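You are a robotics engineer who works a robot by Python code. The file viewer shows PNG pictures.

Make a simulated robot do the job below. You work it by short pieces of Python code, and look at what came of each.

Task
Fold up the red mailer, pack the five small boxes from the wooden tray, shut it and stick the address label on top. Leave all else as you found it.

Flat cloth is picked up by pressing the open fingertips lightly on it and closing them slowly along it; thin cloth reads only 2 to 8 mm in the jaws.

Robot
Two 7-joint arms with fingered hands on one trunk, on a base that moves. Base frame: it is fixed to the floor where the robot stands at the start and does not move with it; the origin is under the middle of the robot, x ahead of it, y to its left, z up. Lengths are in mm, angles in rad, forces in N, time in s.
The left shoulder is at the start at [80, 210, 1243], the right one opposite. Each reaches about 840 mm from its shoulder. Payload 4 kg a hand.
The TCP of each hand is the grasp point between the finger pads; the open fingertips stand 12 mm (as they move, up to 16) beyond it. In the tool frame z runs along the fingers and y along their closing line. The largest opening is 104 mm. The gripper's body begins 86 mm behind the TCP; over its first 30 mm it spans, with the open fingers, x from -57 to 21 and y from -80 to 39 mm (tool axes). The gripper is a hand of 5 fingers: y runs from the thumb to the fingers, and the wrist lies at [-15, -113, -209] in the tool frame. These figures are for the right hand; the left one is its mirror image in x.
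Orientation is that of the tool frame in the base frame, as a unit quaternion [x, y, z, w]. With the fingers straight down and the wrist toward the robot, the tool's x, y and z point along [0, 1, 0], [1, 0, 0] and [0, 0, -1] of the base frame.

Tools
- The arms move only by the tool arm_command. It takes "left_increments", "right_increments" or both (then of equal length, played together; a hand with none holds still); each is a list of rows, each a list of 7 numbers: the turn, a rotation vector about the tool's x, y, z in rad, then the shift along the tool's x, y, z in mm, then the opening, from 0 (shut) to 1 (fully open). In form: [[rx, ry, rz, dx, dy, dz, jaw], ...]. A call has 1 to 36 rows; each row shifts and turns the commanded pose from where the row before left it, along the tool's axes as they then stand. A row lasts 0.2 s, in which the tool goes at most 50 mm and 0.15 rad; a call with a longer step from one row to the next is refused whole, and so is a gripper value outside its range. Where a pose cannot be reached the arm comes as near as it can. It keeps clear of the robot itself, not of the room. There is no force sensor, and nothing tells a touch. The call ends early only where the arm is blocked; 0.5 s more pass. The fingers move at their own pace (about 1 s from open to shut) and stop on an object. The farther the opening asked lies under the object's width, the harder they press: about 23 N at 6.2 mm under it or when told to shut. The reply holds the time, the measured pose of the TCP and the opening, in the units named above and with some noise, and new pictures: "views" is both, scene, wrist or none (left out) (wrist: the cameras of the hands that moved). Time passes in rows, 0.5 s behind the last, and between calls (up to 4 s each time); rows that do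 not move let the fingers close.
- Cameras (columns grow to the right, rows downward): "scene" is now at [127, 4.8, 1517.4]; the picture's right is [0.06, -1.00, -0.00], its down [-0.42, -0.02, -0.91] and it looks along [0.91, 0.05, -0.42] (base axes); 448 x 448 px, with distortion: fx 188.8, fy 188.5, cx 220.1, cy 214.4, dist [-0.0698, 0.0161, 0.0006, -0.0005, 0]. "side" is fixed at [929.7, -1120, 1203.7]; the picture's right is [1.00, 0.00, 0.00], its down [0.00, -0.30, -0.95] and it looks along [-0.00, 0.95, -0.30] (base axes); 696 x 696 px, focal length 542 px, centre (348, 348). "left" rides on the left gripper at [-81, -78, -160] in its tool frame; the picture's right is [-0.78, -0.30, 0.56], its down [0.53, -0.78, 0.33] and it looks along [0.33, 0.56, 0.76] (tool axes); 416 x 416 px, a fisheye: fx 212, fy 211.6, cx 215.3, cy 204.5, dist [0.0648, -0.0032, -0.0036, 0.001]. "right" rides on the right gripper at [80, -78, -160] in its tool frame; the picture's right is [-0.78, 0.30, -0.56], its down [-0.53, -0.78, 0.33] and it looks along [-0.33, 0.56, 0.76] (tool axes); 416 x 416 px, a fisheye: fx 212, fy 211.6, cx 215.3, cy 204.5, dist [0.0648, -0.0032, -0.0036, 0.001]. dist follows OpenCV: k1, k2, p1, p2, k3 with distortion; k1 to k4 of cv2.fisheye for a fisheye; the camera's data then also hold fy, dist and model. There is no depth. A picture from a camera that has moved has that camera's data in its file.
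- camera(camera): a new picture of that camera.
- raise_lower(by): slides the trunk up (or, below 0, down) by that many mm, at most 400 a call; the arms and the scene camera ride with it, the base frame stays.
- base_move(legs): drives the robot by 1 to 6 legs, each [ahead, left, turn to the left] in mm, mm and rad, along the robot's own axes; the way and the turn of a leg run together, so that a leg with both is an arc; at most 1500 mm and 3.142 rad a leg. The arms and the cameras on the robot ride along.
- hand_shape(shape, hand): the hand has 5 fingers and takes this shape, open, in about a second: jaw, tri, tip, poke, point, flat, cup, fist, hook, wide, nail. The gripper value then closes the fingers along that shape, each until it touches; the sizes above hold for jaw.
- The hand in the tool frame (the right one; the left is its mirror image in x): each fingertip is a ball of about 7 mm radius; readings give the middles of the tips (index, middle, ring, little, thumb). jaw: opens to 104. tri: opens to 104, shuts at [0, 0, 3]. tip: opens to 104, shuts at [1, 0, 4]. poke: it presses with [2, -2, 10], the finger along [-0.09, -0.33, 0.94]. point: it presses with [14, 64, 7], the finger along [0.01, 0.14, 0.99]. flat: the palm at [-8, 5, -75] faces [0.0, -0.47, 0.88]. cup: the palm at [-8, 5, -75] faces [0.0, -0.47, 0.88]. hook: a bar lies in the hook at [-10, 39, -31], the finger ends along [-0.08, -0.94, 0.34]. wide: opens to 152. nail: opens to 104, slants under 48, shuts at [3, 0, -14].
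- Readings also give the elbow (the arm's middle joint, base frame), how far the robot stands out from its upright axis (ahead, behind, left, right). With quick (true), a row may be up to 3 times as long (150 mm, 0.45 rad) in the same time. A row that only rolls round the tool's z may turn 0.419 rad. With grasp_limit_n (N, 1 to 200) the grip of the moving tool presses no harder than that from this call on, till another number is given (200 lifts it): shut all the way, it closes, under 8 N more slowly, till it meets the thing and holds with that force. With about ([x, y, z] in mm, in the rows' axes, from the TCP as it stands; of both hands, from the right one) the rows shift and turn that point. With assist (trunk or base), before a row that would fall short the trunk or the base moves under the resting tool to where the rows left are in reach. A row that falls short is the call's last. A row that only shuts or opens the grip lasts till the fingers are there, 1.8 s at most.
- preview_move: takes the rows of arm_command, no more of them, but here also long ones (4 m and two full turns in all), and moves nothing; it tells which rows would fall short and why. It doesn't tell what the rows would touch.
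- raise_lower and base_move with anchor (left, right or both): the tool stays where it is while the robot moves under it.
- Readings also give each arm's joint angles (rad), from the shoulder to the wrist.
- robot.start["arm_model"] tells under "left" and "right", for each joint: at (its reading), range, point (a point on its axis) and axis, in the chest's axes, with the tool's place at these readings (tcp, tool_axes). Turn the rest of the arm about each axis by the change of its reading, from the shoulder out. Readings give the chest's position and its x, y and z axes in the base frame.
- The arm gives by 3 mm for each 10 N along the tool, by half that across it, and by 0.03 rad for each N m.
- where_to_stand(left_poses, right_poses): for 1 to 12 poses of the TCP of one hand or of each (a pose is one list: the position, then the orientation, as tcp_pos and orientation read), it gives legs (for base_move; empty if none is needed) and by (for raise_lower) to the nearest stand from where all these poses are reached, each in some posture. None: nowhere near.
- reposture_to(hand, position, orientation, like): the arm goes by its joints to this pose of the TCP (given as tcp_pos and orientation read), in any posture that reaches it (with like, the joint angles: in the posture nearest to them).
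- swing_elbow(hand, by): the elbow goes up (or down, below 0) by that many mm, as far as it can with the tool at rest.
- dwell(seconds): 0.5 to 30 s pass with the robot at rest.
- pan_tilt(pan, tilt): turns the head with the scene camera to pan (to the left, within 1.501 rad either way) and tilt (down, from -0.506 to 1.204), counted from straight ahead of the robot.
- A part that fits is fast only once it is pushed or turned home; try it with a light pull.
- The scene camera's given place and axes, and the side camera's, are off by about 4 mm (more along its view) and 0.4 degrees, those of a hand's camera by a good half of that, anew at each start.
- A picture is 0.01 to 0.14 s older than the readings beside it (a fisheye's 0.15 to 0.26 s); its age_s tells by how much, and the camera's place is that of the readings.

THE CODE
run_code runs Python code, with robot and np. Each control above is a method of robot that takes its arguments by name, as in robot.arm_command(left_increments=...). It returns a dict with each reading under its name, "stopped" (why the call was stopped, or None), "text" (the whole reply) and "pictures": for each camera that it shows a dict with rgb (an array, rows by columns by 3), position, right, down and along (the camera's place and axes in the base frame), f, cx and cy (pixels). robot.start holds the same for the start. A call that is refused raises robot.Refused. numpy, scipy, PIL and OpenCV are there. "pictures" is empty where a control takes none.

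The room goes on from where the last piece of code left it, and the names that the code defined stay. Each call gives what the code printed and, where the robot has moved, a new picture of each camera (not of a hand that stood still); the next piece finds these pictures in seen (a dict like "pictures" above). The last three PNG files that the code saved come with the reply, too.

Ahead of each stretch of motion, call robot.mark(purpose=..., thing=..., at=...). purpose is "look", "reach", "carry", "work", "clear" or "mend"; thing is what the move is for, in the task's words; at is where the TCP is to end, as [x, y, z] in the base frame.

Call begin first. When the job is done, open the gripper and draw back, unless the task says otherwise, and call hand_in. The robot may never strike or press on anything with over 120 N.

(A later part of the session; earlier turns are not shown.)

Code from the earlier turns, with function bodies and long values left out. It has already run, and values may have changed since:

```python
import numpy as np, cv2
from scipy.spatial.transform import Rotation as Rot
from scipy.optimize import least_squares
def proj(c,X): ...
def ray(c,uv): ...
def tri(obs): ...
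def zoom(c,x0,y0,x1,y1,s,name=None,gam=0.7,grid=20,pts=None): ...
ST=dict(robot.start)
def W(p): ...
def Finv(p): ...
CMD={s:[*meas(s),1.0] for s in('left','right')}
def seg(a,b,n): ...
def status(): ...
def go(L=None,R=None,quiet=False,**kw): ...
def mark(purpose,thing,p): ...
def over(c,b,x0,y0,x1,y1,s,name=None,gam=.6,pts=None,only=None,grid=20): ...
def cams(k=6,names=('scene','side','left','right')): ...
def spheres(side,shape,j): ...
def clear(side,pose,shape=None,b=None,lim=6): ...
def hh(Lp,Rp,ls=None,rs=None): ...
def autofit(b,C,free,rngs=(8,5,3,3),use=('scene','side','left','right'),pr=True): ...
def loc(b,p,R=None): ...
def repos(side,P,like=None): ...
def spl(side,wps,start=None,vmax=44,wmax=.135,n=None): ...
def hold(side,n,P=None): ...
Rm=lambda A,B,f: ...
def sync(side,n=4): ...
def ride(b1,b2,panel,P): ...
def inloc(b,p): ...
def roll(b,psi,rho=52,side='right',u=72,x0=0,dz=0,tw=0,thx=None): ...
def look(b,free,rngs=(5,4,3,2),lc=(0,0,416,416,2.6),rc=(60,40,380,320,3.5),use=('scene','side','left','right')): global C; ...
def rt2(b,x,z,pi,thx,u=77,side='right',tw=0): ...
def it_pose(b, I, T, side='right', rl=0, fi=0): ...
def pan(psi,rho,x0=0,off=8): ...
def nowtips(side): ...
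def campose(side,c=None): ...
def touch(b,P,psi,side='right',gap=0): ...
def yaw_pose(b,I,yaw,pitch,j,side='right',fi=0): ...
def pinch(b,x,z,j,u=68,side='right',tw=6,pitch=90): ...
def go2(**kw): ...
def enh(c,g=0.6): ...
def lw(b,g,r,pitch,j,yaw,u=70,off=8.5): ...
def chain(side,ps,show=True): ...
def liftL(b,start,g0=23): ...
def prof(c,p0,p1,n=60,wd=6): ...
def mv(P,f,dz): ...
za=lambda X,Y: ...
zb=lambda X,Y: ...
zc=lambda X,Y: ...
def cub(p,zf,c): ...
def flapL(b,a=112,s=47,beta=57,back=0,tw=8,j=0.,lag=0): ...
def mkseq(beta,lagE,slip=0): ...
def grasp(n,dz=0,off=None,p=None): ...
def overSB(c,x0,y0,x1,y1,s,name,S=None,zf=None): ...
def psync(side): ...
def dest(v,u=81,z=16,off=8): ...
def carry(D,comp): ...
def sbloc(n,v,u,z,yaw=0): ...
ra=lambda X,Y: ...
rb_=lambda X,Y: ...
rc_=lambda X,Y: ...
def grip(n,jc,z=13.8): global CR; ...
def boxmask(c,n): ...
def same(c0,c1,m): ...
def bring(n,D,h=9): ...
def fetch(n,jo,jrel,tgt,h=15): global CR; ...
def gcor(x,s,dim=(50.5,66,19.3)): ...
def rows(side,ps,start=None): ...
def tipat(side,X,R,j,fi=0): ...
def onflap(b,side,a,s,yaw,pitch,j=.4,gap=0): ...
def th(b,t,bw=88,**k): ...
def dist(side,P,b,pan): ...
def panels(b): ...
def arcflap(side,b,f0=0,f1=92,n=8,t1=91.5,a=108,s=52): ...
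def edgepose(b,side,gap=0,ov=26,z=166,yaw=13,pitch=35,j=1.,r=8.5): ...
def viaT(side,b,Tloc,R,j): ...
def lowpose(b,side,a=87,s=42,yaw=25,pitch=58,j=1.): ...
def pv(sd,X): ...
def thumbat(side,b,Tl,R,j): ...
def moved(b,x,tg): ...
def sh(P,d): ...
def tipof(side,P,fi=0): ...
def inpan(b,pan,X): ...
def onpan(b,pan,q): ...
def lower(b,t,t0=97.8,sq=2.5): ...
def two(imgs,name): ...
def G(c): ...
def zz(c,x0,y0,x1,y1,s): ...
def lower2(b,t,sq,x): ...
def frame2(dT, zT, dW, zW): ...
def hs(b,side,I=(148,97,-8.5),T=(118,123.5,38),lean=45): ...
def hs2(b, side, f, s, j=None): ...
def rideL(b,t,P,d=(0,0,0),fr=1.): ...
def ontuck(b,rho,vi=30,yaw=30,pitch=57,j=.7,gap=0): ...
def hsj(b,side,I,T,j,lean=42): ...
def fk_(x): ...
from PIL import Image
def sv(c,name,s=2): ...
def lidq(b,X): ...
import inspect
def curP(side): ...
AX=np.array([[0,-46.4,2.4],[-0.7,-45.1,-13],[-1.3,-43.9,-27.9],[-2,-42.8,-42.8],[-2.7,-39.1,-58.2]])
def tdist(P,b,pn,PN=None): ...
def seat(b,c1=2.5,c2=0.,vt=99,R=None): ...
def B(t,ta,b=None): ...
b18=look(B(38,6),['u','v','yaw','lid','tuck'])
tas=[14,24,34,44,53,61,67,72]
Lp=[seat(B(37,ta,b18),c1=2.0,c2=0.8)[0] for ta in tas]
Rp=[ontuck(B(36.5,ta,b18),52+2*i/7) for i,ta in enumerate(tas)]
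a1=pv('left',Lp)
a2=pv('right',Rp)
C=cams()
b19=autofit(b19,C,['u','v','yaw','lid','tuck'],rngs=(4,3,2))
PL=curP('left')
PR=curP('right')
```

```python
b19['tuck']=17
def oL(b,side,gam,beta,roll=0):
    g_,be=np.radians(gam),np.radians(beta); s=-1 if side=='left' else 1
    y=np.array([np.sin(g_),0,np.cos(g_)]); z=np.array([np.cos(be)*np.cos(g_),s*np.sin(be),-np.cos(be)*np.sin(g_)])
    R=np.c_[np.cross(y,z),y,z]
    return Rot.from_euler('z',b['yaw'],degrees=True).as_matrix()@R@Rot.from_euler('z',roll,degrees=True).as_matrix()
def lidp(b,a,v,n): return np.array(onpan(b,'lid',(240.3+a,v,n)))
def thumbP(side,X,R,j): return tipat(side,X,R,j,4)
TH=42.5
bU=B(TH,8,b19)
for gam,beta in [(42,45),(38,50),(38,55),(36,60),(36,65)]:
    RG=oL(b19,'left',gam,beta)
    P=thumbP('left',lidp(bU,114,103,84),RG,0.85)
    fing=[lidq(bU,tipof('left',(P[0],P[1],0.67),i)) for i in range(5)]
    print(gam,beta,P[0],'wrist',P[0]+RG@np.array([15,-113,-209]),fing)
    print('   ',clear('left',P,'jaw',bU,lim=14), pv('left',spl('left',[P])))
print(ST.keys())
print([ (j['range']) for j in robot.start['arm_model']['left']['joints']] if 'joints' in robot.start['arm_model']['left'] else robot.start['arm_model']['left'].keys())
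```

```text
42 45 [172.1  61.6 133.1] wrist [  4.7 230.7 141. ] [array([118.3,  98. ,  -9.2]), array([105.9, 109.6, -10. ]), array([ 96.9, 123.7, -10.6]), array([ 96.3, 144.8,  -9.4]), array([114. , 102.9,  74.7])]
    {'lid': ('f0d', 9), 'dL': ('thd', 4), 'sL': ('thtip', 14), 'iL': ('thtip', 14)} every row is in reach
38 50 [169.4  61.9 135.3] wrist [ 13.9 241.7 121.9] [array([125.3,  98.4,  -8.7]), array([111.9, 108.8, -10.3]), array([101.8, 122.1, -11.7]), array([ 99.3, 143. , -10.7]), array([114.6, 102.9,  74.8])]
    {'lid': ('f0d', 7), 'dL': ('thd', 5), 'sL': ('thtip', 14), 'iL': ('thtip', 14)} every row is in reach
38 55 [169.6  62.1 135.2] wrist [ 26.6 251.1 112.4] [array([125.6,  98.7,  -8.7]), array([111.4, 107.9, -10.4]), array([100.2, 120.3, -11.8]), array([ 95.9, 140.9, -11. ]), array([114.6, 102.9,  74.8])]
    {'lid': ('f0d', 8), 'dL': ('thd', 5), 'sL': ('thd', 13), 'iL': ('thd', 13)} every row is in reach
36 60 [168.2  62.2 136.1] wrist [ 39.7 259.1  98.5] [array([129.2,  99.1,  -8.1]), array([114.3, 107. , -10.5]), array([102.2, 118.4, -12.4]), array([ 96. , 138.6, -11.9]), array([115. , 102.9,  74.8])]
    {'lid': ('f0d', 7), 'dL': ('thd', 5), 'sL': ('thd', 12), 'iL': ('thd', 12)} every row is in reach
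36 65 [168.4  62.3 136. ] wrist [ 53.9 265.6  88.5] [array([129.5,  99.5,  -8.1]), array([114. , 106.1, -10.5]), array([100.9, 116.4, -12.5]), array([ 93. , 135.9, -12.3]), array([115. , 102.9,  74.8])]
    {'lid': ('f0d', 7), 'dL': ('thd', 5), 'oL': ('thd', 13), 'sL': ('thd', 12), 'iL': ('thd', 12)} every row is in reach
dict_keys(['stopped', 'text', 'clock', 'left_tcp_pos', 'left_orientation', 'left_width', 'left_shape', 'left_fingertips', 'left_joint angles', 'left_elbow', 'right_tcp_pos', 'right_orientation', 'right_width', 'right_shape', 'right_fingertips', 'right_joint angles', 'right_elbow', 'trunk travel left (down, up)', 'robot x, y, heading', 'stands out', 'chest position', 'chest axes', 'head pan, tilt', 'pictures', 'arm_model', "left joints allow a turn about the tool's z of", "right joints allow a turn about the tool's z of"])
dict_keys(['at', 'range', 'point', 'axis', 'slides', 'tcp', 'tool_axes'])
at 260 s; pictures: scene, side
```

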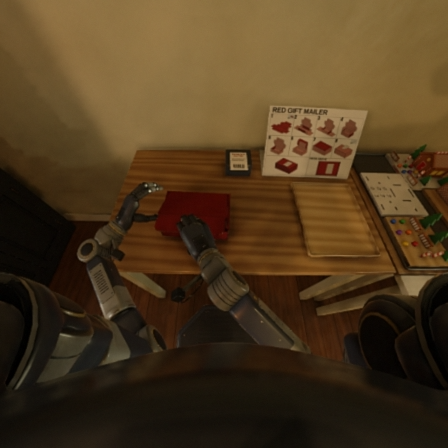

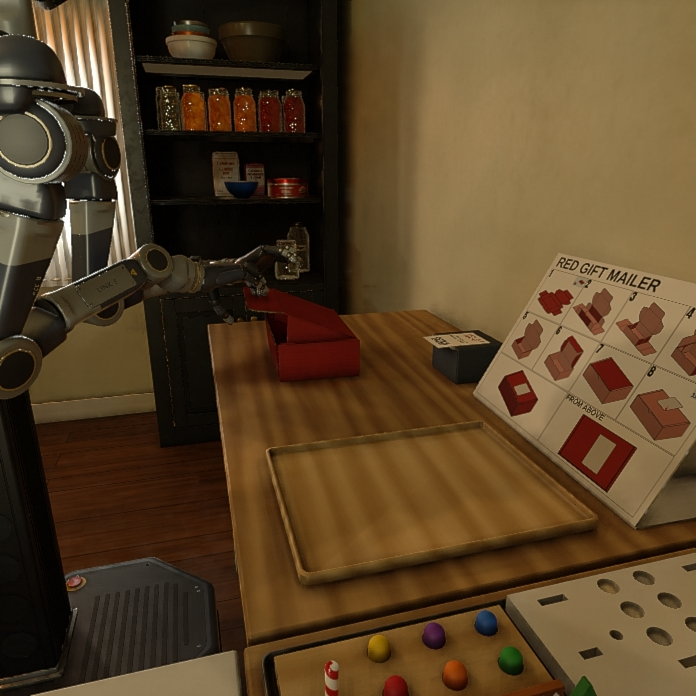

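```python
psync('left'); psync('right')
from scipy.spatial.transform import Slerp
RG=oL(b19,'left',38,55); Rc=CMD['left'][1].copy()
def sl(R0,R1,f): return Slerp([0,1],Rot.from_matrix([R0,R1]))(f).as_matrix()
Lw=[seat(B(t,8,b19),c1=c1,c2=0,vt=100,R=sl(Rc,RG,f))[0] for t,c1,f in [(30,5.5,0.25),(37,5,0.6),(43.5,5,0.9)]]
Lw2=[thumbP('left',lidp(bU,149,101,45),RG,0.8),thumbP('left',lidp(bU,138,101,76),RG,0.85)]
Lp=spl('left',Lw,n=6); Lp+=spl('left',Lw2,start=Lp[-1],n=4)
def thumbon(b,rho,v,R,j,gap=0):
    return thumbP('right',np.array(onpan(b,'tuck',(400.3+rho,v,-9-gap))),R,j)
RR=oL(b19,'right',52,33); Rr=CMD['right'][1].copy()
Rw=[thumbP('right',np.array(loc(b19,(-84,0,160))),sl(Rr,RR,0.25),0.8),
    thumbP('right',np.array(loc(b19,(-62,22,218))),sl(Rr,RR,0.6),0.92),
    thumbon(bU,54,45,RR,1.0,gap=10)]
Rp=spl('right',Rw,n=8); Rp+=[Rp[-1]]*2
thL=[26.5,30,33.5,37,40.3,43.5,42.5,42.5,42.5,42.5]
for l,r_,t in zip(Lp,Rp,thL):
    bb=B(t,8,b19)
    print(t,'L',lidq(bb,tipof('left',l,4)),[dist('left',l,bb,p)[0] for p in ('lid','tuck','dL','sL','fw')],'R',inloc(b19,tipof('right',r_,4)),dist('right',r_,bb,'tuck')[:2],dist('right',r_,B(t+5,8,b19),'tuck')[0])
hh(Lp,Rp)
print(pv('left',Lp)); print(pv('right',Rp))
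# the fold that follows
Fp=[thumbon(B(TH,ta,b19),54,45,RR,1.0) for ta in (20,40,60,80,100,120,140,160)]
print(pv('right',Rp+Fp))
LG=thumbP('left',lidp(bU,113,101,84),RG,0.85)
hh([LG]*len(Fp),Fp)
for P,ta in zip(Fp,(20,40,60,80,100,120,140,160)): print(ta,clear('right',P,'jaw',B(TH,ta,b19),lim=15))
```

```text
26.5 L [158.4 100.2   9.9] [0.9, -4.8, 6.6, 55.8, 57.8] R [-88.7  -9.6 131.7] (7.9, 'f0tip') -8.0
30 L [156.9 100.   11.5] [1.4, -2.4, 5.8, 62.2, 65.7] R [-84.9  -1.6 155.3] (24.1, 'f0tip') 4.9
33.5 L [156.9 100.   12.2] [2.3, -1.0, 5.9, 69.8, 74.5] R [-79.9   6.3 178.8] (40.1, 'f0tip') 20.3
37 L [157.3 100.   12.7] [3.3, 0.0, 6.3, 77.7, 83.7] R [-72.9  14.1 202. ] (40.0, 'thtip') 36.2
40.3 L [157.6 100.   12.4] [3.4, 0.3, 6.3, 85.5, 92.9] R [-60.1  23.  219.1] (34.6, 'thtip') 49.6
43.5 L [158.  100.   11.7] [2.7, 0.0, 6.3, 93.2, 102.4] R [-37.9  31.8 227.3] (20.6, 'thtip') 37.3
42.5 L [154.3 100.6  26. ] [15.0, 14.1, 6.8, 78.1, 84.9] R [-12.9  39.  231.7] (-3.3, 'thtip') 9.0
42.5 L [149.6 101.   42.9] [31.2, 31.1, 7.4, 62.9, 67.4] R [ 12.9  45.  232.8] (10.0, 'thtip') -8.7
42.5 L [144.2 101.1  59.6] [29.6, 29.6, 7.3, 47.6, 49.9] R [ 12.9  45.  232.8] (10.0, 'thtip') -8.7
42.5 L [138. 101.  76.] [15.1, 15.2, 6.6, 32.5, 32.3] R [ 12.9  45.  232.8] (10.0, 'thtip') -8.7
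hand-hand (65, 5, 'f0d', 'f0tip')
every row is in reach
every row is in reach
every row is in reach
hand-hand (52, 4, 'f0tip', 'f0tip')
20 {'tuck': ('thtip', 1)}
40 {'tuck': ('thtip', 0)}
60 {'tuck': ('thtip', 1)}
80 {'tuck': ('thtip', 1)}
100 {'tuck': ('thtip', 0)}
120 {'tuck': ('thtip', 1)}
140 {'lid': ('palm', 6), 'tuck': ('thtip', 0)}
160 {'lid': ('thp', -12), 'tuck': ('thp', -12)}
at 260 s; pictures: scene, side
```

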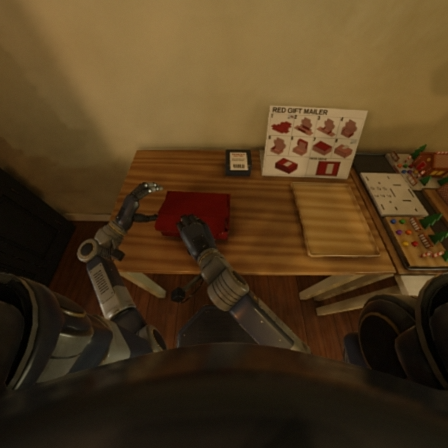

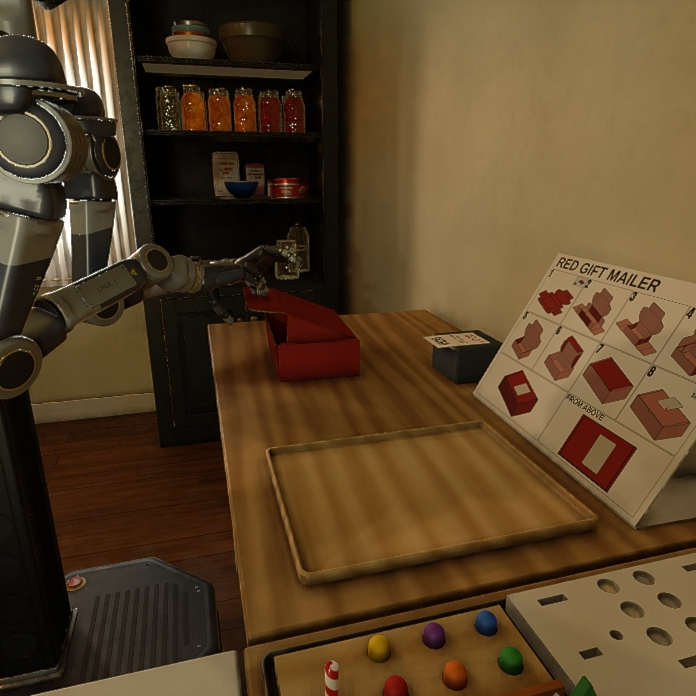

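```python
Rw=[thumbP('right',np.array(loc(b19,(-82,0,162))),sl(Rr,RR,0.25),0.8),
    thumbP('right',np.array(loc(b19,(-58,22,228))),sl(Rr,RR,0.65),0.92),
    thumbP('right',np.array(loc(b19,(-2,45,247))),RR,1.0)]
Rp=spl('right',Rw,n=10)
thL=[26.5,30,33.5,37,40.3,43.5,43.5,43.5,43.5,43.5]
Rp=spl('right',Rw,n=9); Rp=[seg(tuple(CMD['right']),Rp[0],1)[-1]]+Rp[1:]+[Rp[-1]]
ds=[dist('right',r_,B(t,8,b19),'tuck')[0] for r_,t in zip(Rp,thL)]; print(ds)
assert min(ds)>3
hh(Lp,Rp)
a1=pv('left',Lp); a2=pv('right',Rp); print(a1,a2)
assert 'every row' in a1 and 'every row' in a2
mark('mend','lid of the red mailer',Lp[-1][0])
go2(L=Lp,R=Rp)
b20=look(B(42,8,b19),['u','v','yaw','lid','tuck'])
print({k:round(b20[k],1) for k in ['u','v','yaw','lid','tuck']})
```

```text
[3.8, 15.9, 28.0, 39.5, 44.5, 41.8, 26.9, 12.1, 9.8, 9.8]
hand-hand (75, 0, 'thtip', 'f0tip')
every row is in reach every row is in reach
t 262.4
left p [157.2  58.3 157.1] err [ 0.1 -2.6 -0.2] rot [-0.4  0.2  0. ] w 88.7 jaw q [1.166, 0.086, -0.585, 1.412, 1.838, -1.4, -1.159] el [-238.   81.  139.]
right p [155.7  -0.1 280.7] err [ 0.9 -1.8 -4.4] rot [-0.3  0.1  0.2] w 104.0 wide q [-0.103, 0.494, -1.007, 1.897, -0.578, -1.133, 1.309] el [ -99. -358.  170.]
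{'u': '110.3±0.3', 'v': '-37.1±0.5', 'yaw': '-4.3±0.2', 'lid': '49.0±0.2', 'tuck': '1.1±1.2'} {'scene': 92, 'side': 198, 'left': 132, 'right': 114} med 0.45
{'u': 110.3, 'v': -37.1, 'yaw': -4.3, 'lid': 49.0, 'tuck': 1.1}
at 262 s; pictures: scene, right, left, side, a.png, b.png, c.png
```

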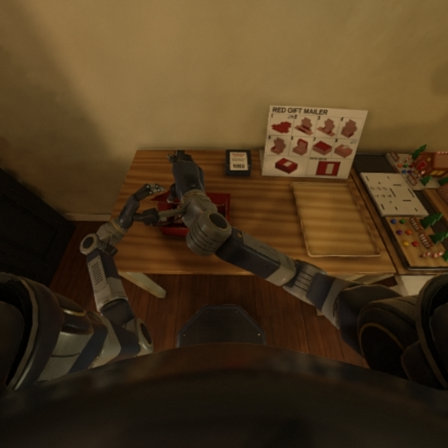

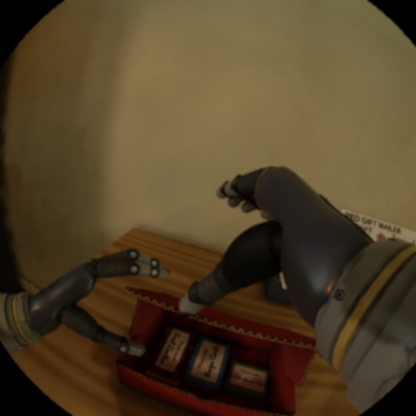

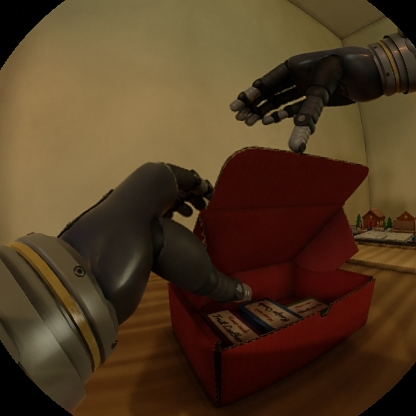

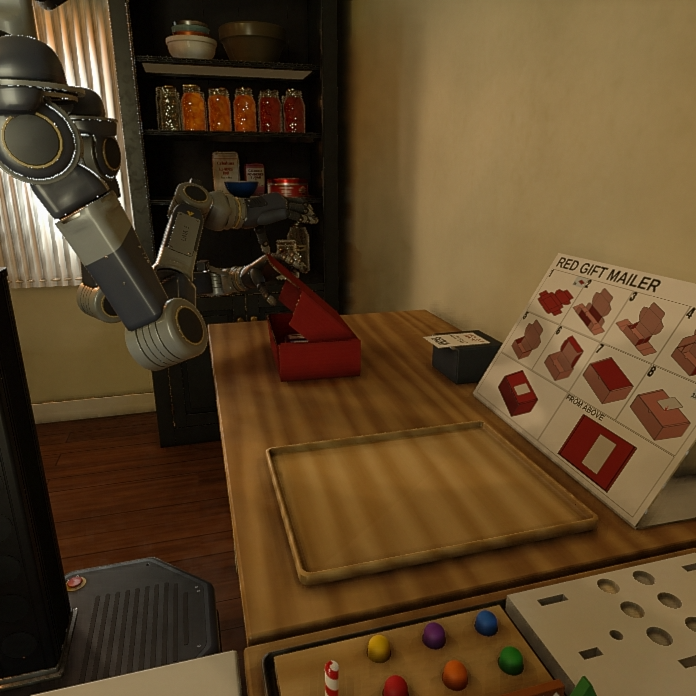

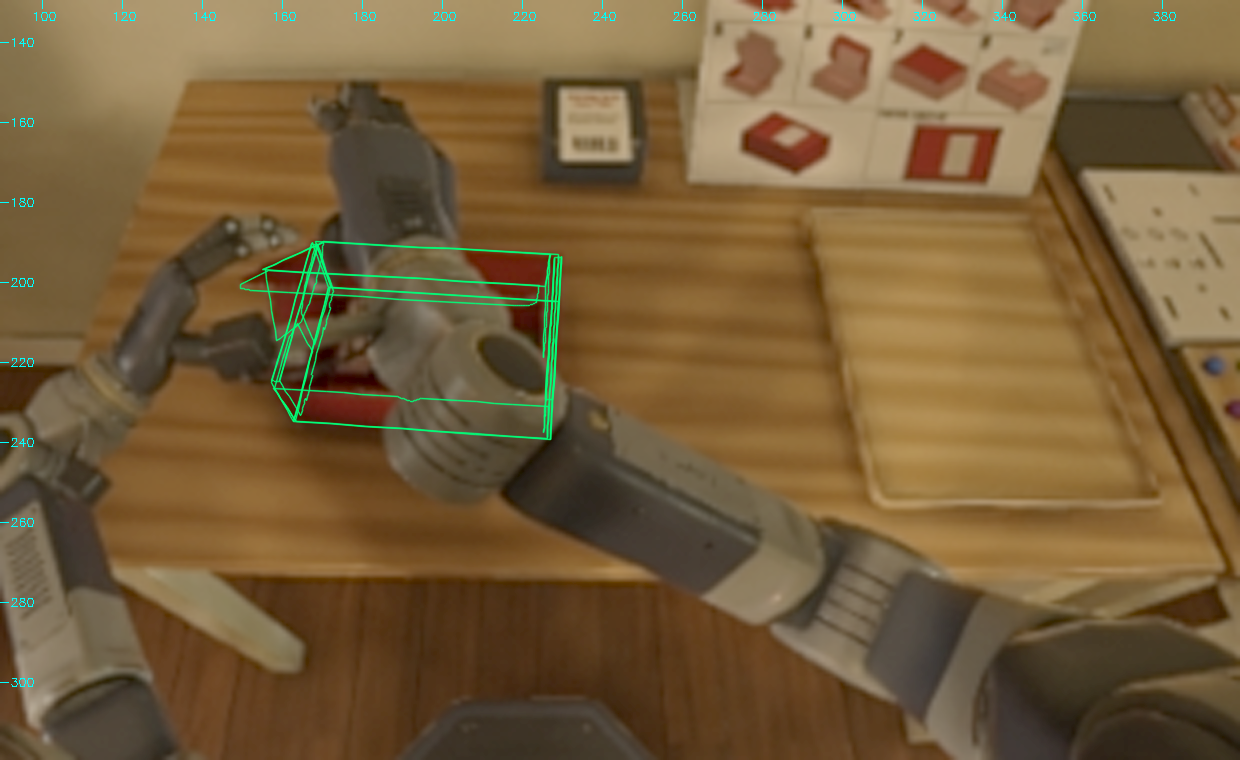

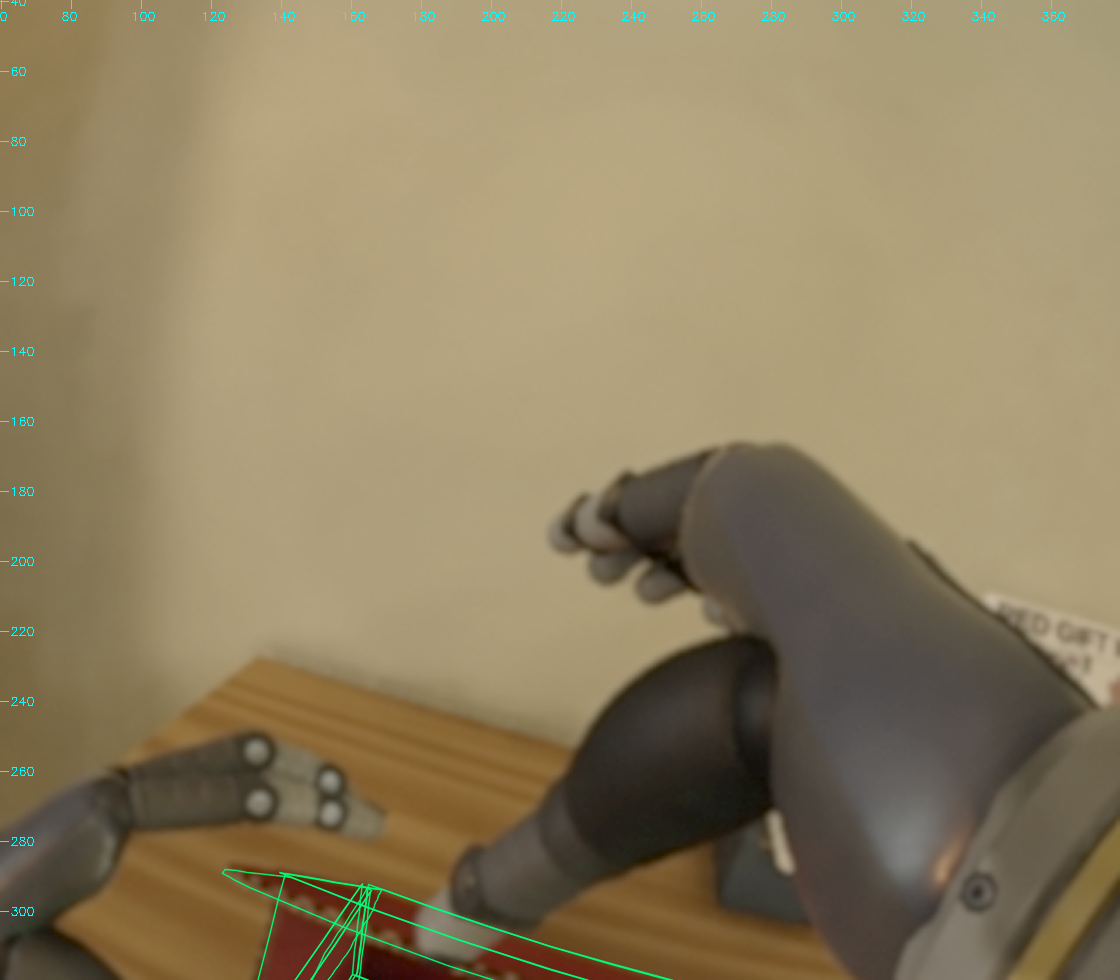

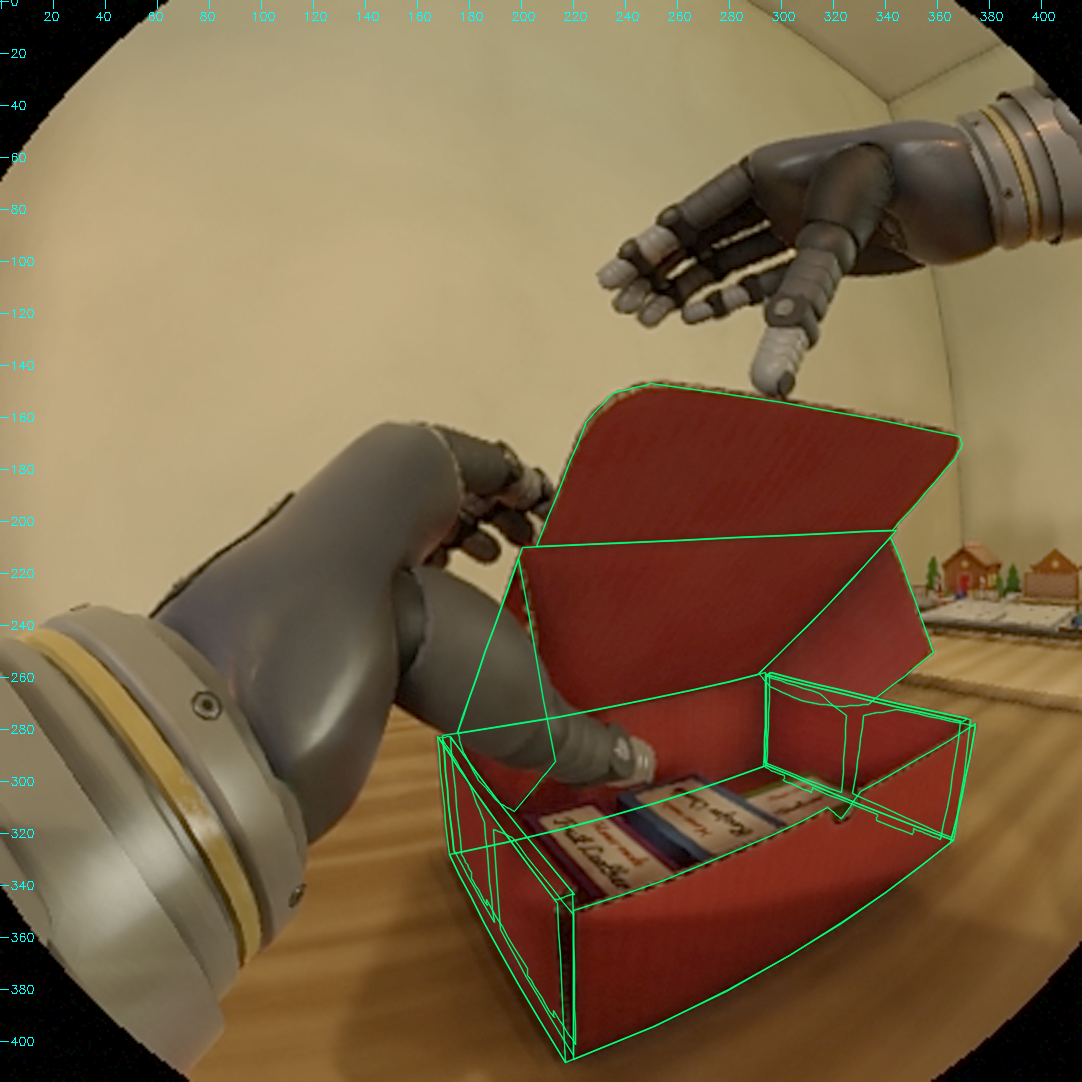

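```python
C=cams()
import cv2
def drawhand(c,side,box,s,name,extra=None):
    x0,y0,x1,y1=box
    im=np.asarray(c['rgb']).astype(float)[y0:y1,x0:x1]/255
    im=(np.clip(im*1.15,0,1)**0.65*255).astype('uint8')
    im=cv2.resize(im,None,fx=s,fy=s,interpolation=cv2.INTER_CUBIC)
    for sd in side:
        P=curP(sd); nm,P_,r_=spheres(sd,'jaw',P[2])
        for n,p,r in zip(nm,P_,r_):
            if n.startswith('th') or n.startswith('f0'):
                X=P[0]+P[1]@p; q=np.array(proj(c,X)).ravel(); q2=np.array(proj(c,X+np.array([0,0,r]))).ravel()
                cv2.circle(im,(int((q[0]-x0+.5)*s),int((q[1]-y0+.5)*s)),max(2,int(np.linalg.norm(q2-q)*s)),(0,255,120),1)
    for x in range((x0//10+1)*10,x1,10): cv2.putText(im,str(x),(int((x-x0+.5)*s)-12,12),0,0.4,(0,255,255),1); cv2.line(im,(int((x-x0+.5)*s),14),(int((x-x0+.5)*s),22),(0,255,255),1)
    for y in range((y0//10+1)*10,y1,10): cv2.putText(im,str(y),(0,int((y-y0+.5)*s)+4),0,0.4,(0,255,255),1); cv2.line(im,(28,int((y-y0+.5)*s)),(36,int((y-y0+.5)*s)),(0,255,255),1)
    Image.fromarray(im).save(name)
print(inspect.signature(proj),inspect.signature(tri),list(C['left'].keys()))
drawhand(C['right'],['left','right'],(20,190,290,390),4,'d1.png')
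drawhand(C['left'],['left','right'],(130,40,370,330),3.7,'d2.png')
drawhand(C['side'],['right'],(220,180,330,320),8,'d3.png')
```

```text
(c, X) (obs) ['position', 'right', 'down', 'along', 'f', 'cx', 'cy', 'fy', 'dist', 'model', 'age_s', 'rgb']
at 262 s; pictures: d1.png, d2.png, d3.png
```

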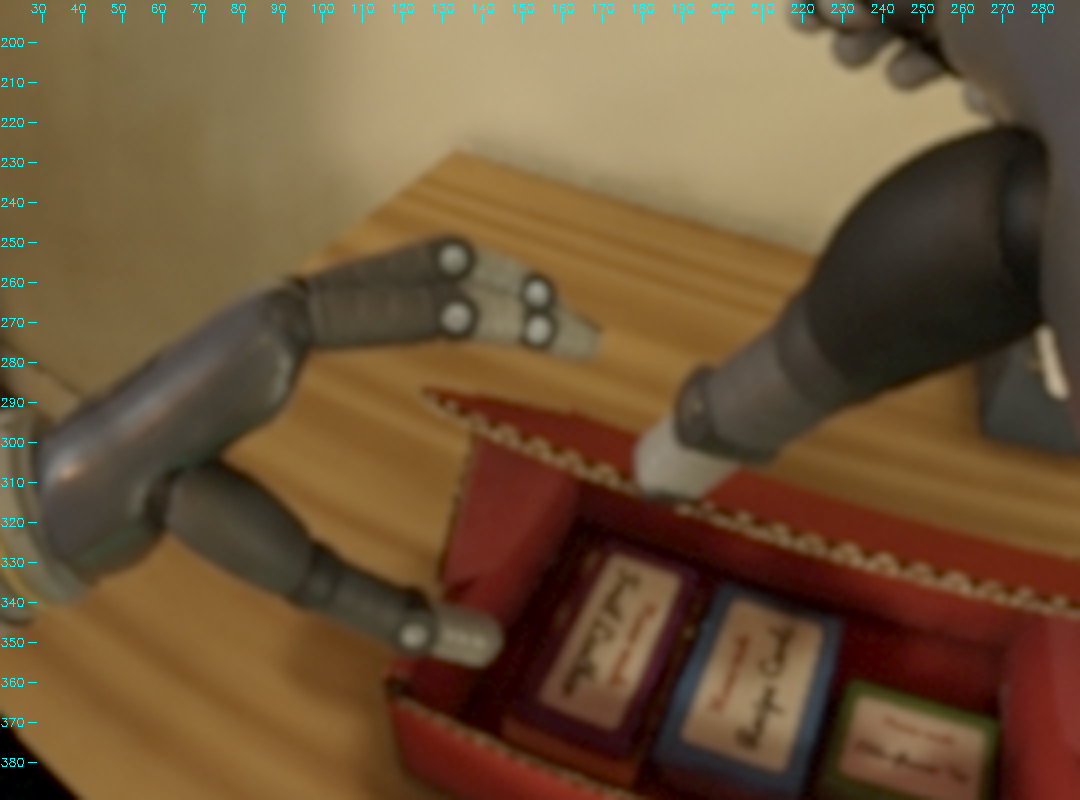

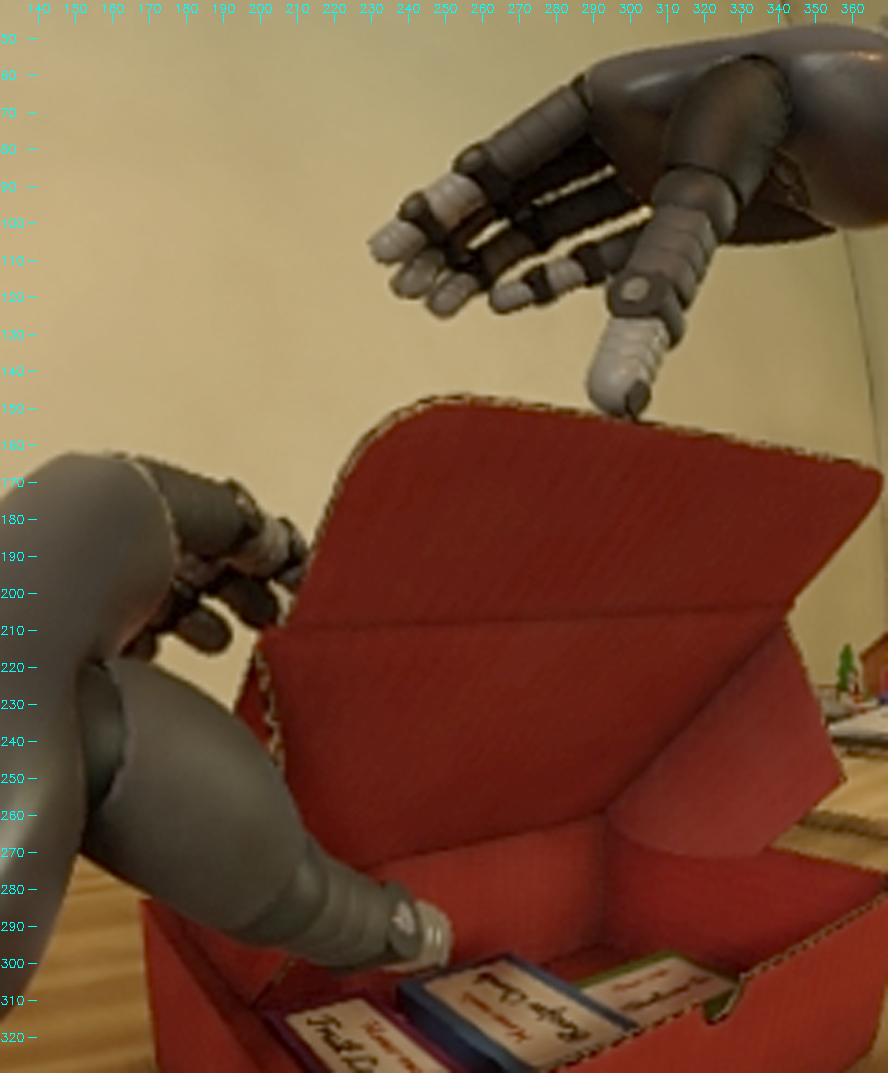

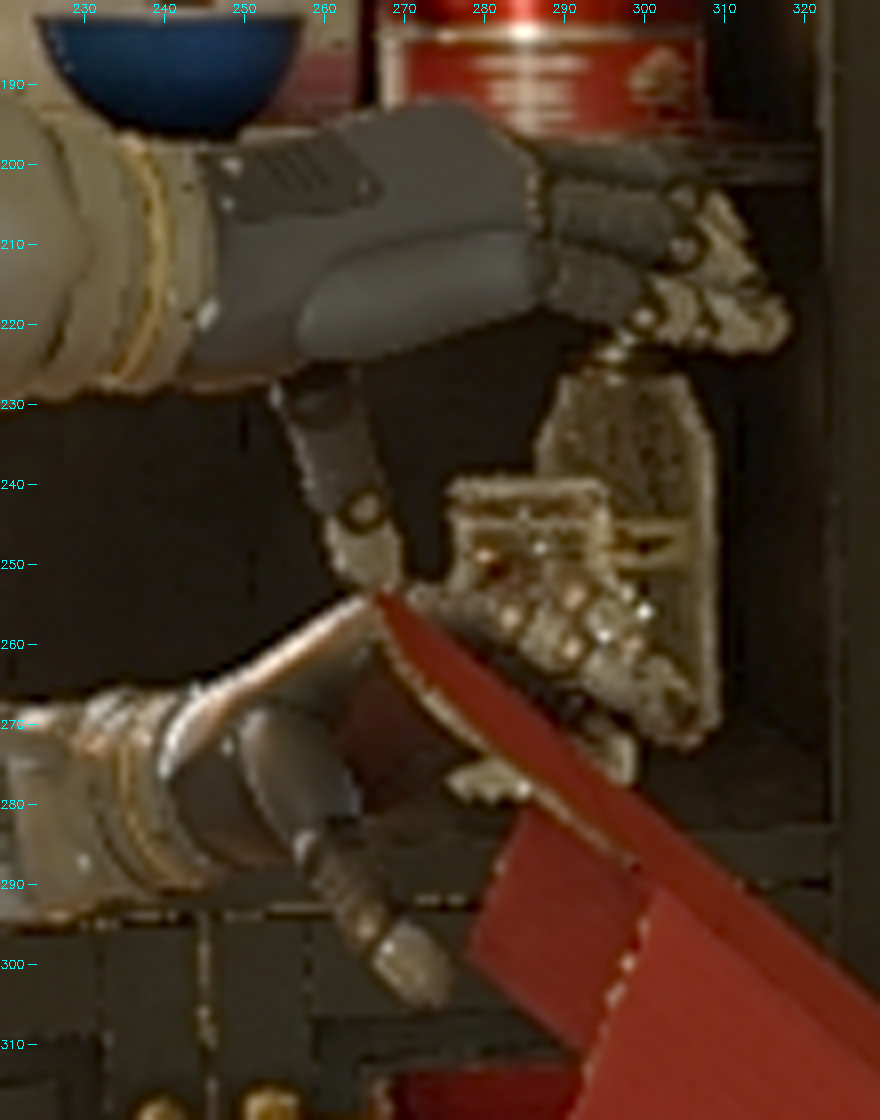

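```python
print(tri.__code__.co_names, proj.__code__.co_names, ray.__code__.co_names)
def triF(obs):
    r=least_squares(lambda X: np.concatenate([np.array(proj(c,W(X))).ravel()-np.array(p) for c,p in obs]),[130,30,180.])
    return r.x,np.abs(r.fun).max()
PL=curP('left'); PR=curP('right')
print(np.array(proj(C['right'],W(tipof('left',PL,4)))),np.array(proj(C['left'],W(tipof('right',PR,4)))))
for nm_,a,b_,c_ in [('tip',(139.5,350),(243,293),(272.5,301.5)),('IP',(123,345.5),(235,291),(266.5,294.5)),('MCP',(98,333),(208,282),(260,284)),('base',(62,316),(158,240),(252,270))]:
    X,e=triF([(C['right'],a),(C['left'],b_),(C['side'],c_)]); print('L',nm_,(X-PL[0])@PL[1],e,'lid',lidq(b20,X))
for nm_,a,b_,c_ in [('tip',(297,143),(186,307),(265.5,249.5)),('IP',(304,123),(200,295),(263.5,242)),('MCP',(317,92),(224,275),(259,229)),('base',(331,62),(275,245),None)]:
    ob=[(C['left'],a),(C['right'],b_)]+([(C['side'],c_)] if c_ else [])
    X,e=triF(ob); print('R',nm_,(X-PR[0])@PR[1],e)
for sd,P in (('left',PL),('right',PR)):
    print(sd,[(Finv(np.array(t))-P[0])@P[1] for t in ST[sd+'_fingertips']] if not isinstance(ST[sd+'_fingertips'],dict) else ST[sd+'_fingertips'])
```

```text
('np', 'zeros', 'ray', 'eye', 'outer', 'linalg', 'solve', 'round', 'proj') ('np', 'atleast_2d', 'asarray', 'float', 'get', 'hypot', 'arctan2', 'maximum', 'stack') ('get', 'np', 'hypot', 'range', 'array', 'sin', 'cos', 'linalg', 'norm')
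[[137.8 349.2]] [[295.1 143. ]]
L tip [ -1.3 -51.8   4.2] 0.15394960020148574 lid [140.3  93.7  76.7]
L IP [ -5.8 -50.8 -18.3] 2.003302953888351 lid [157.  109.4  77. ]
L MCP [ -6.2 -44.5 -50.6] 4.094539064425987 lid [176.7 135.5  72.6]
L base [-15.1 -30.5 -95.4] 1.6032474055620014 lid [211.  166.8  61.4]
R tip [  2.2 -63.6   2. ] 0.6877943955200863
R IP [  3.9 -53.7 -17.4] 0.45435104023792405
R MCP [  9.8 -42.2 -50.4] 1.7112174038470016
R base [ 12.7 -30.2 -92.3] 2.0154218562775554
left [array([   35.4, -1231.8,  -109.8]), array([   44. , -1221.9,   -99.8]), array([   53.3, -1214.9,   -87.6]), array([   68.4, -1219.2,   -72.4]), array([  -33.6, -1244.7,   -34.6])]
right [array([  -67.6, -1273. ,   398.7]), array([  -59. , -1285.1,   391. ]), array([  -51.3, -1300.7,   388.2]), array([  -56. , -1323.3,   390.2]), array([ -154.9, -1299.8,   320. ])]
at 262 s; pictures: none, as the robot has not moved
```

```python
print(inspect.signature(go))
psync('left'); psync('right')
b20['tuck']=2
RG=oL(b20,'left',38,55)
print(lidq(b20,tipof('left',tuple(CMD['left']),4)))
Lw=[thumbP('left',lidp(b20,131,102,83),RG,0.85),thumbP('left',lidp(b20,112,105,84),RG,0.85)]
Lp=spl('left',Lw,n=3)
for l in Lp: print(lidq(b20,tipof('left',l,4)),lidq(b20,l[0]),clear('left',l,'jaw',b20,lim=12))
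Lp+=[(Lp[-1][0],Lp[-1][1],0.5)]
a1=pv('left',Lp); print(a1); assert 'every row' in a1
mark('reach','lid of the red mailer',Lp[-1][0])
go2(L=Lp,grasp_limit_n=12)
b21=look(b20,['u','v','yaw','lid','tuck'])
print({k:round(b21[k],1) for k in ['u','v','yaw','lid','tuck']})
print([lidq(b21,t) for t in nowtips('left')])
zoom(C['right'],80,240,230,390,7,name='b.png')
zoom(C['side'],235,235,375,385,7,name='a.png')
```

```text
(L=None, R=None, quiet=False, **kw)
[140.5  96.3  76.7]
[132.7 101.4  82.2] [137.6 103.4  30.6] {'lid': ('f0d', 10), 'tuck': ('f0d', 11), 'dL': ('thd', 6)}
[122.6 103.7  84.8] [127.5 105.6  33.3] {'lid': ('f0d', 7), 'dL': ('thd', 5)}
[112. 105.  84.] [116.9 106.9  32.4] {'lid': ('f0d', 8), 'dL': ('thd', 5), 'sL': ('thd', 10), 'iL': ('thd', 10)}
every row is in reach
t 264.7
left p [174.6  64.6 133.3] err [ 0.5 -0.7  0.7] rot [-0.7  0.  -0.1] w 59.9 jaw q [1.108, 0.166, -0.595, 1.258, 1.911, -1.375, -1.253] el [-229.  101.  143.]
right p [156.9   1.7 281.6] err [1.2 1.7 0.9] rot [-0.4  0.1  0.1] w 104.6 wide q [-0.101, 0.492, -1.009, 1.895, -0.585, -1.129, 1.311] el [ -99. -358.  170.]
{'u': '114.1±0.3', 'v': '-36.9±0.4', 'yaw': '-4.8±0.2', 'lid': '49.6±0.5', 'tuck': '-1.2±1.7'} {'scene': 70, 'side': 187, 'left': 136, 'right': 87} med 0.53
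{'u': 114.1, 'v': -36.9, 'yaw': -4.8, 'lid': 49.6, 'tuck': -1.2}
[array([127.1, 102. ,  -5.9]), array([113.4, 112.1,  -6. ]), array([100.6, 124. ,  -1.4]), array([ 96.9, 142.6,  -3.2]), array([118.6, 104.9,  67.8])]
at 265 s; pictures: scene, left, side, c.png, b.png, a.png
```

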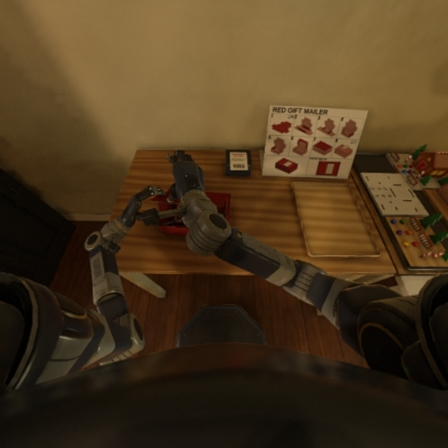

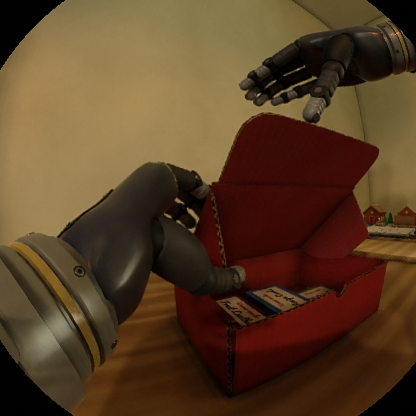

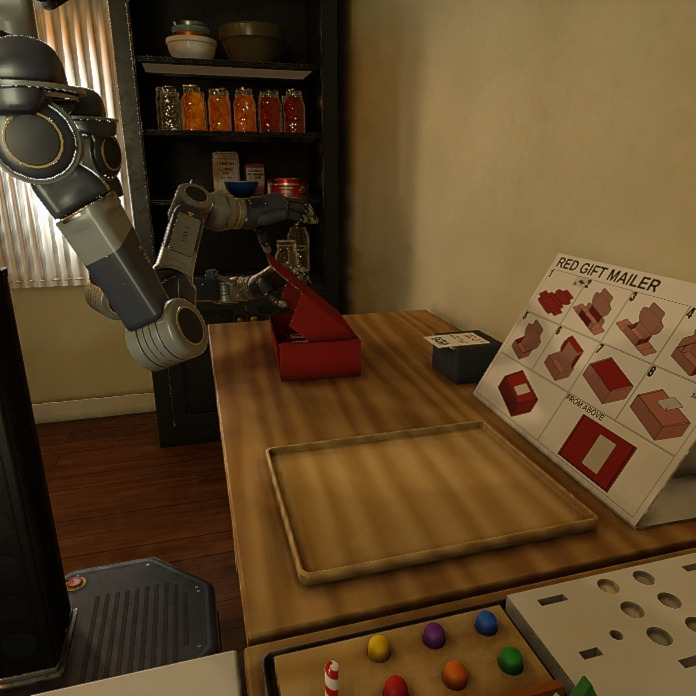

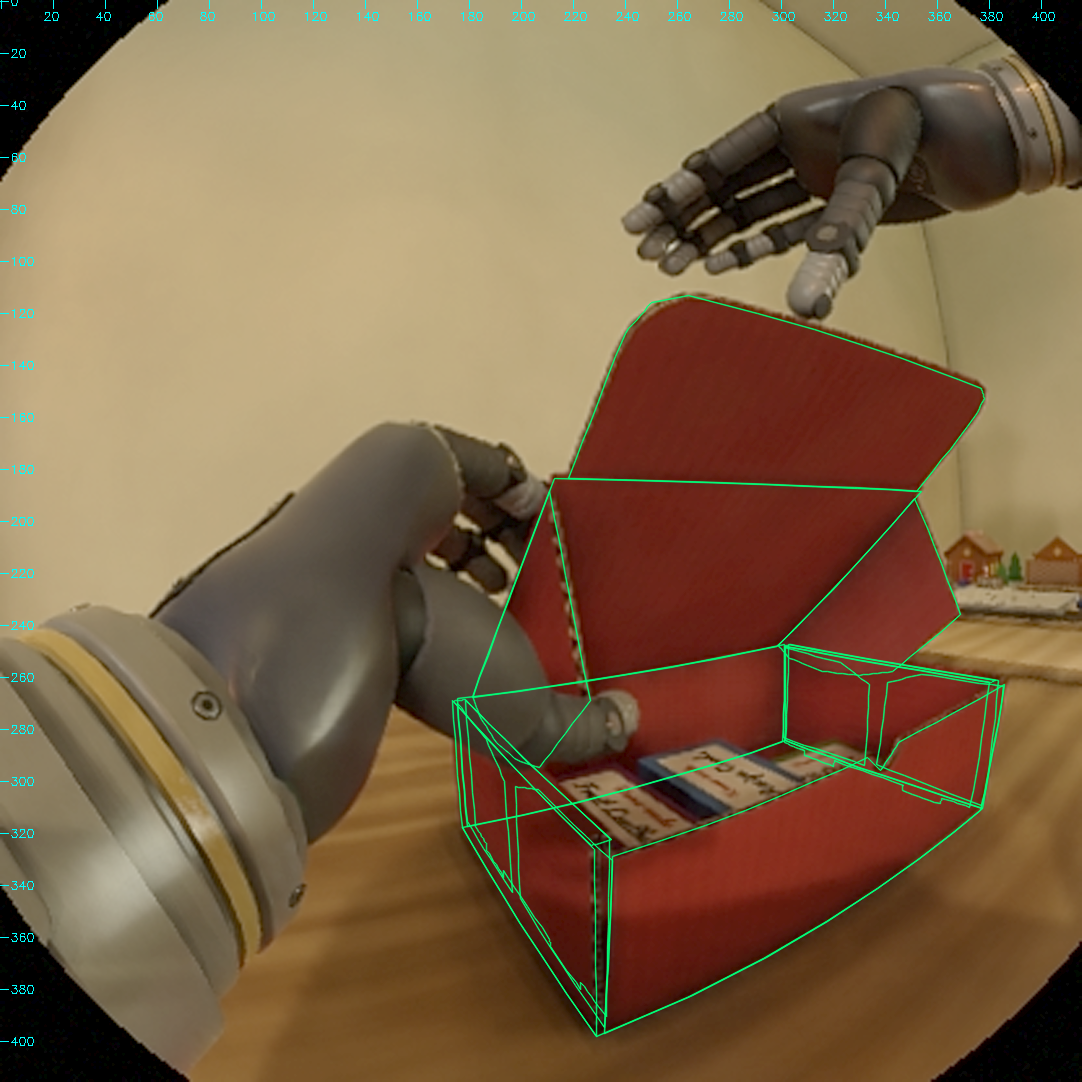

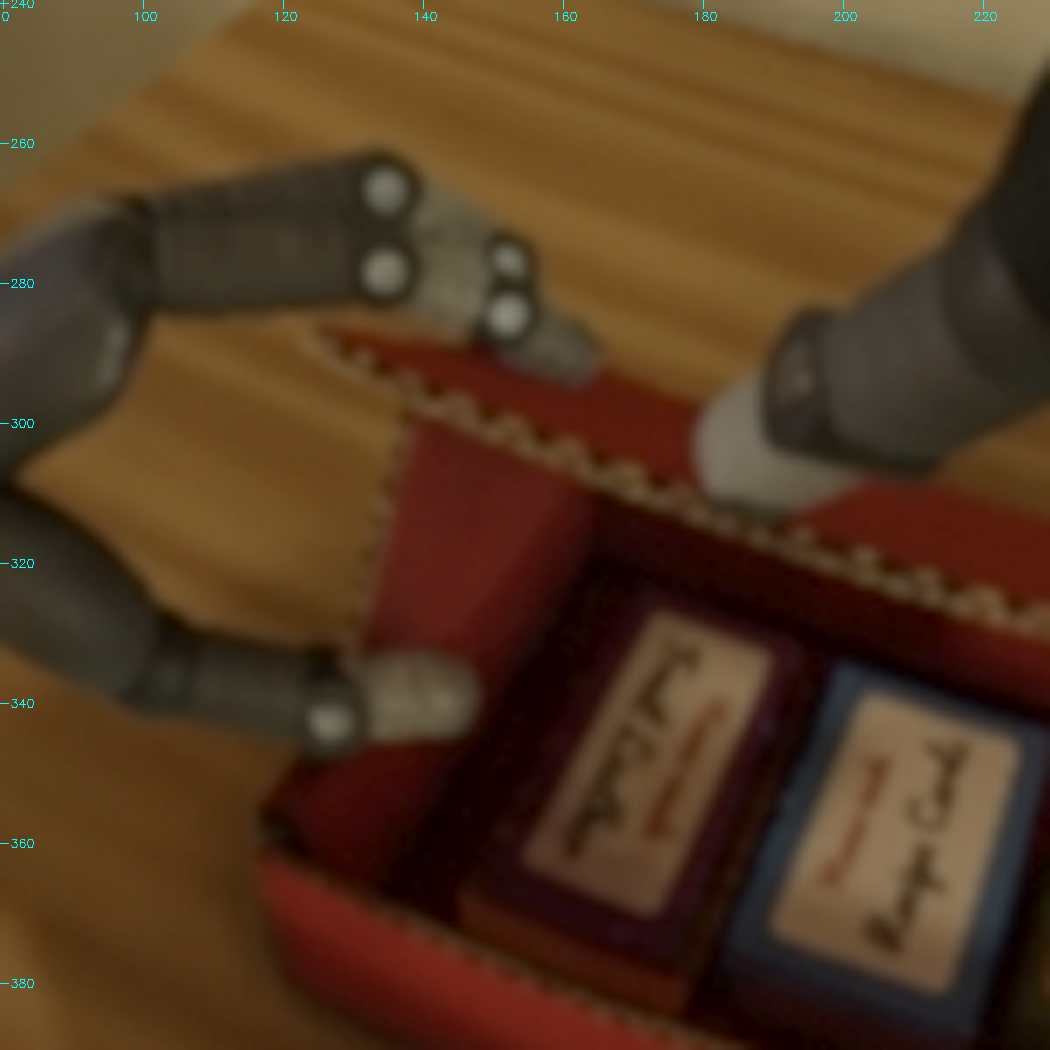

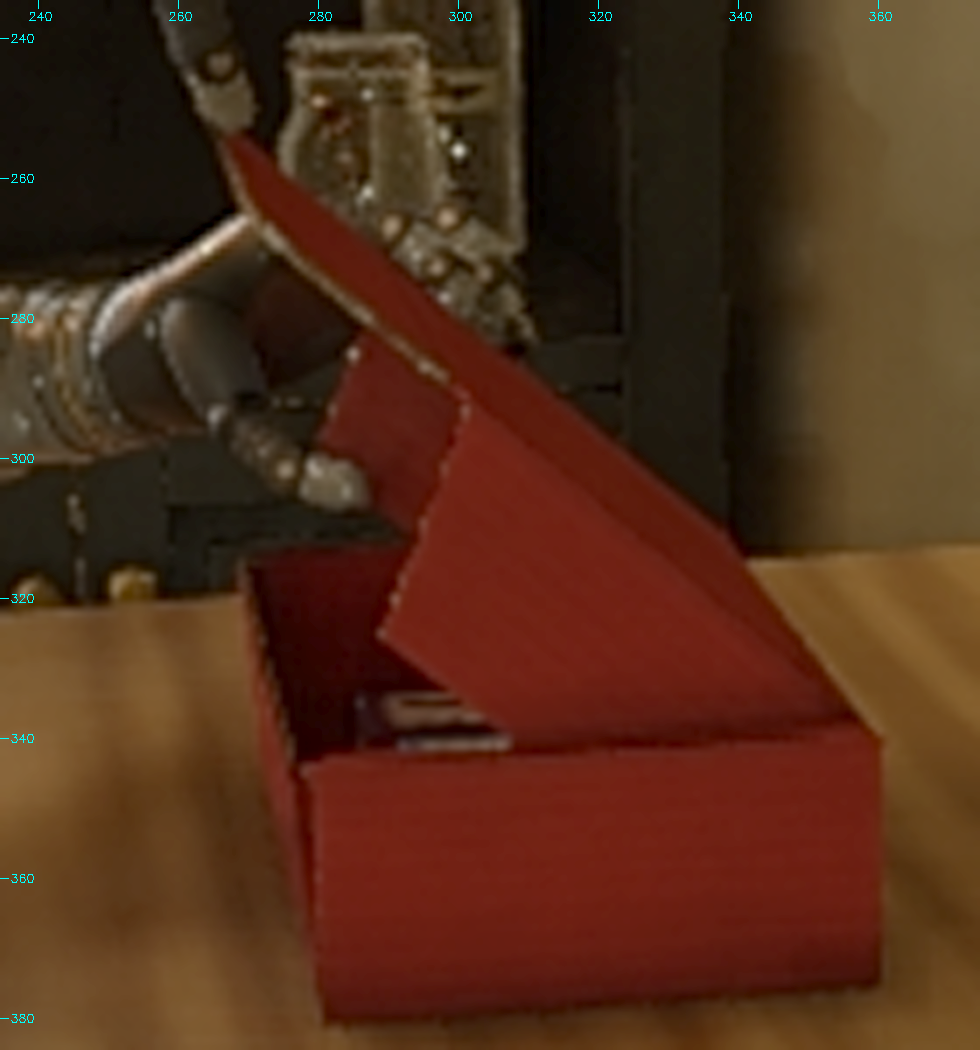

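```python
psync('right')
PR=curP('right'); tt=(nowtips('right')[4]-PR[0])@PR[1]; print(tt)
TT=np.array([1.,-62.,2.])
def Rth(b,ta,rho,gam,v=45,beta=33,gap=0,j=1.0):
    bb=dict(b); bb['tuck']=ta
    R=oL(b,'right',gam,beta); X=np.array(onpan(bb,'tuck',(400.3+rho,v,-9-gap)))
    return (X-R@TT,R,j)
b21['tuck']=1
tas=[0,13,28,44,60,76,92,108,123,137,150]
Rp=[Rth(b21,ta,np.interp(ta,[0,90,150],[58,56,48]),np.interp(ta,[0,60,150],[52,48,34])) for ta in tas]
Lh=hold('left',len(Rp))
for P,ta in zip(Rp,tas):
    bb=dict(b21); bb['tuck']=ta; print(ta,inloc(b21,P[0]+P[1]@TT),clear('right',P,'jaw',bb,lim=12))
hh(Lh,Rp)
a2=pv('right',Rp); print(a2); assert 'every row' in a2
```

```text
[ -1.6 -59.2   0.3]
0 [  7.1  45.  229.4] {'tuck': ('thtip', 3)}
13 [ -1.9  45.  219.7] {'tuck': ('thtip', 3)}
28 [ -9.1  45.  206.3] {'tuck': ('thtip', 2)}
44 [-12.8  45.  190.7] {'tuck': ('thtip', 1)}
60 [-12.   45.  174.7] {'tuck': ('thtip', 1)}
76 [ -6.8  45.  159.7] {'tuck': ('thtip', 0)}
92 [  2.3  45.  146.9] {'tuck': ('thtip', 0)}
108 [ 15.1  45.  138.7] {'tuck': ('thtip', -1)}
123 [ 28.2  45.  134.6] {'tuck': ('thtip', -1)}
137 [ 40.5  45.  133.9] {'tuck': ('thtip', -2)}
150 [ 51.4  45.  135.9] {'lid': ('thd', 11), 'tuck': ('thtip', -2)}
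hand-hand (48, 10, 'f0tip', 'thtip')
every row is in reach
at 265 s; pictures: scene, side
```

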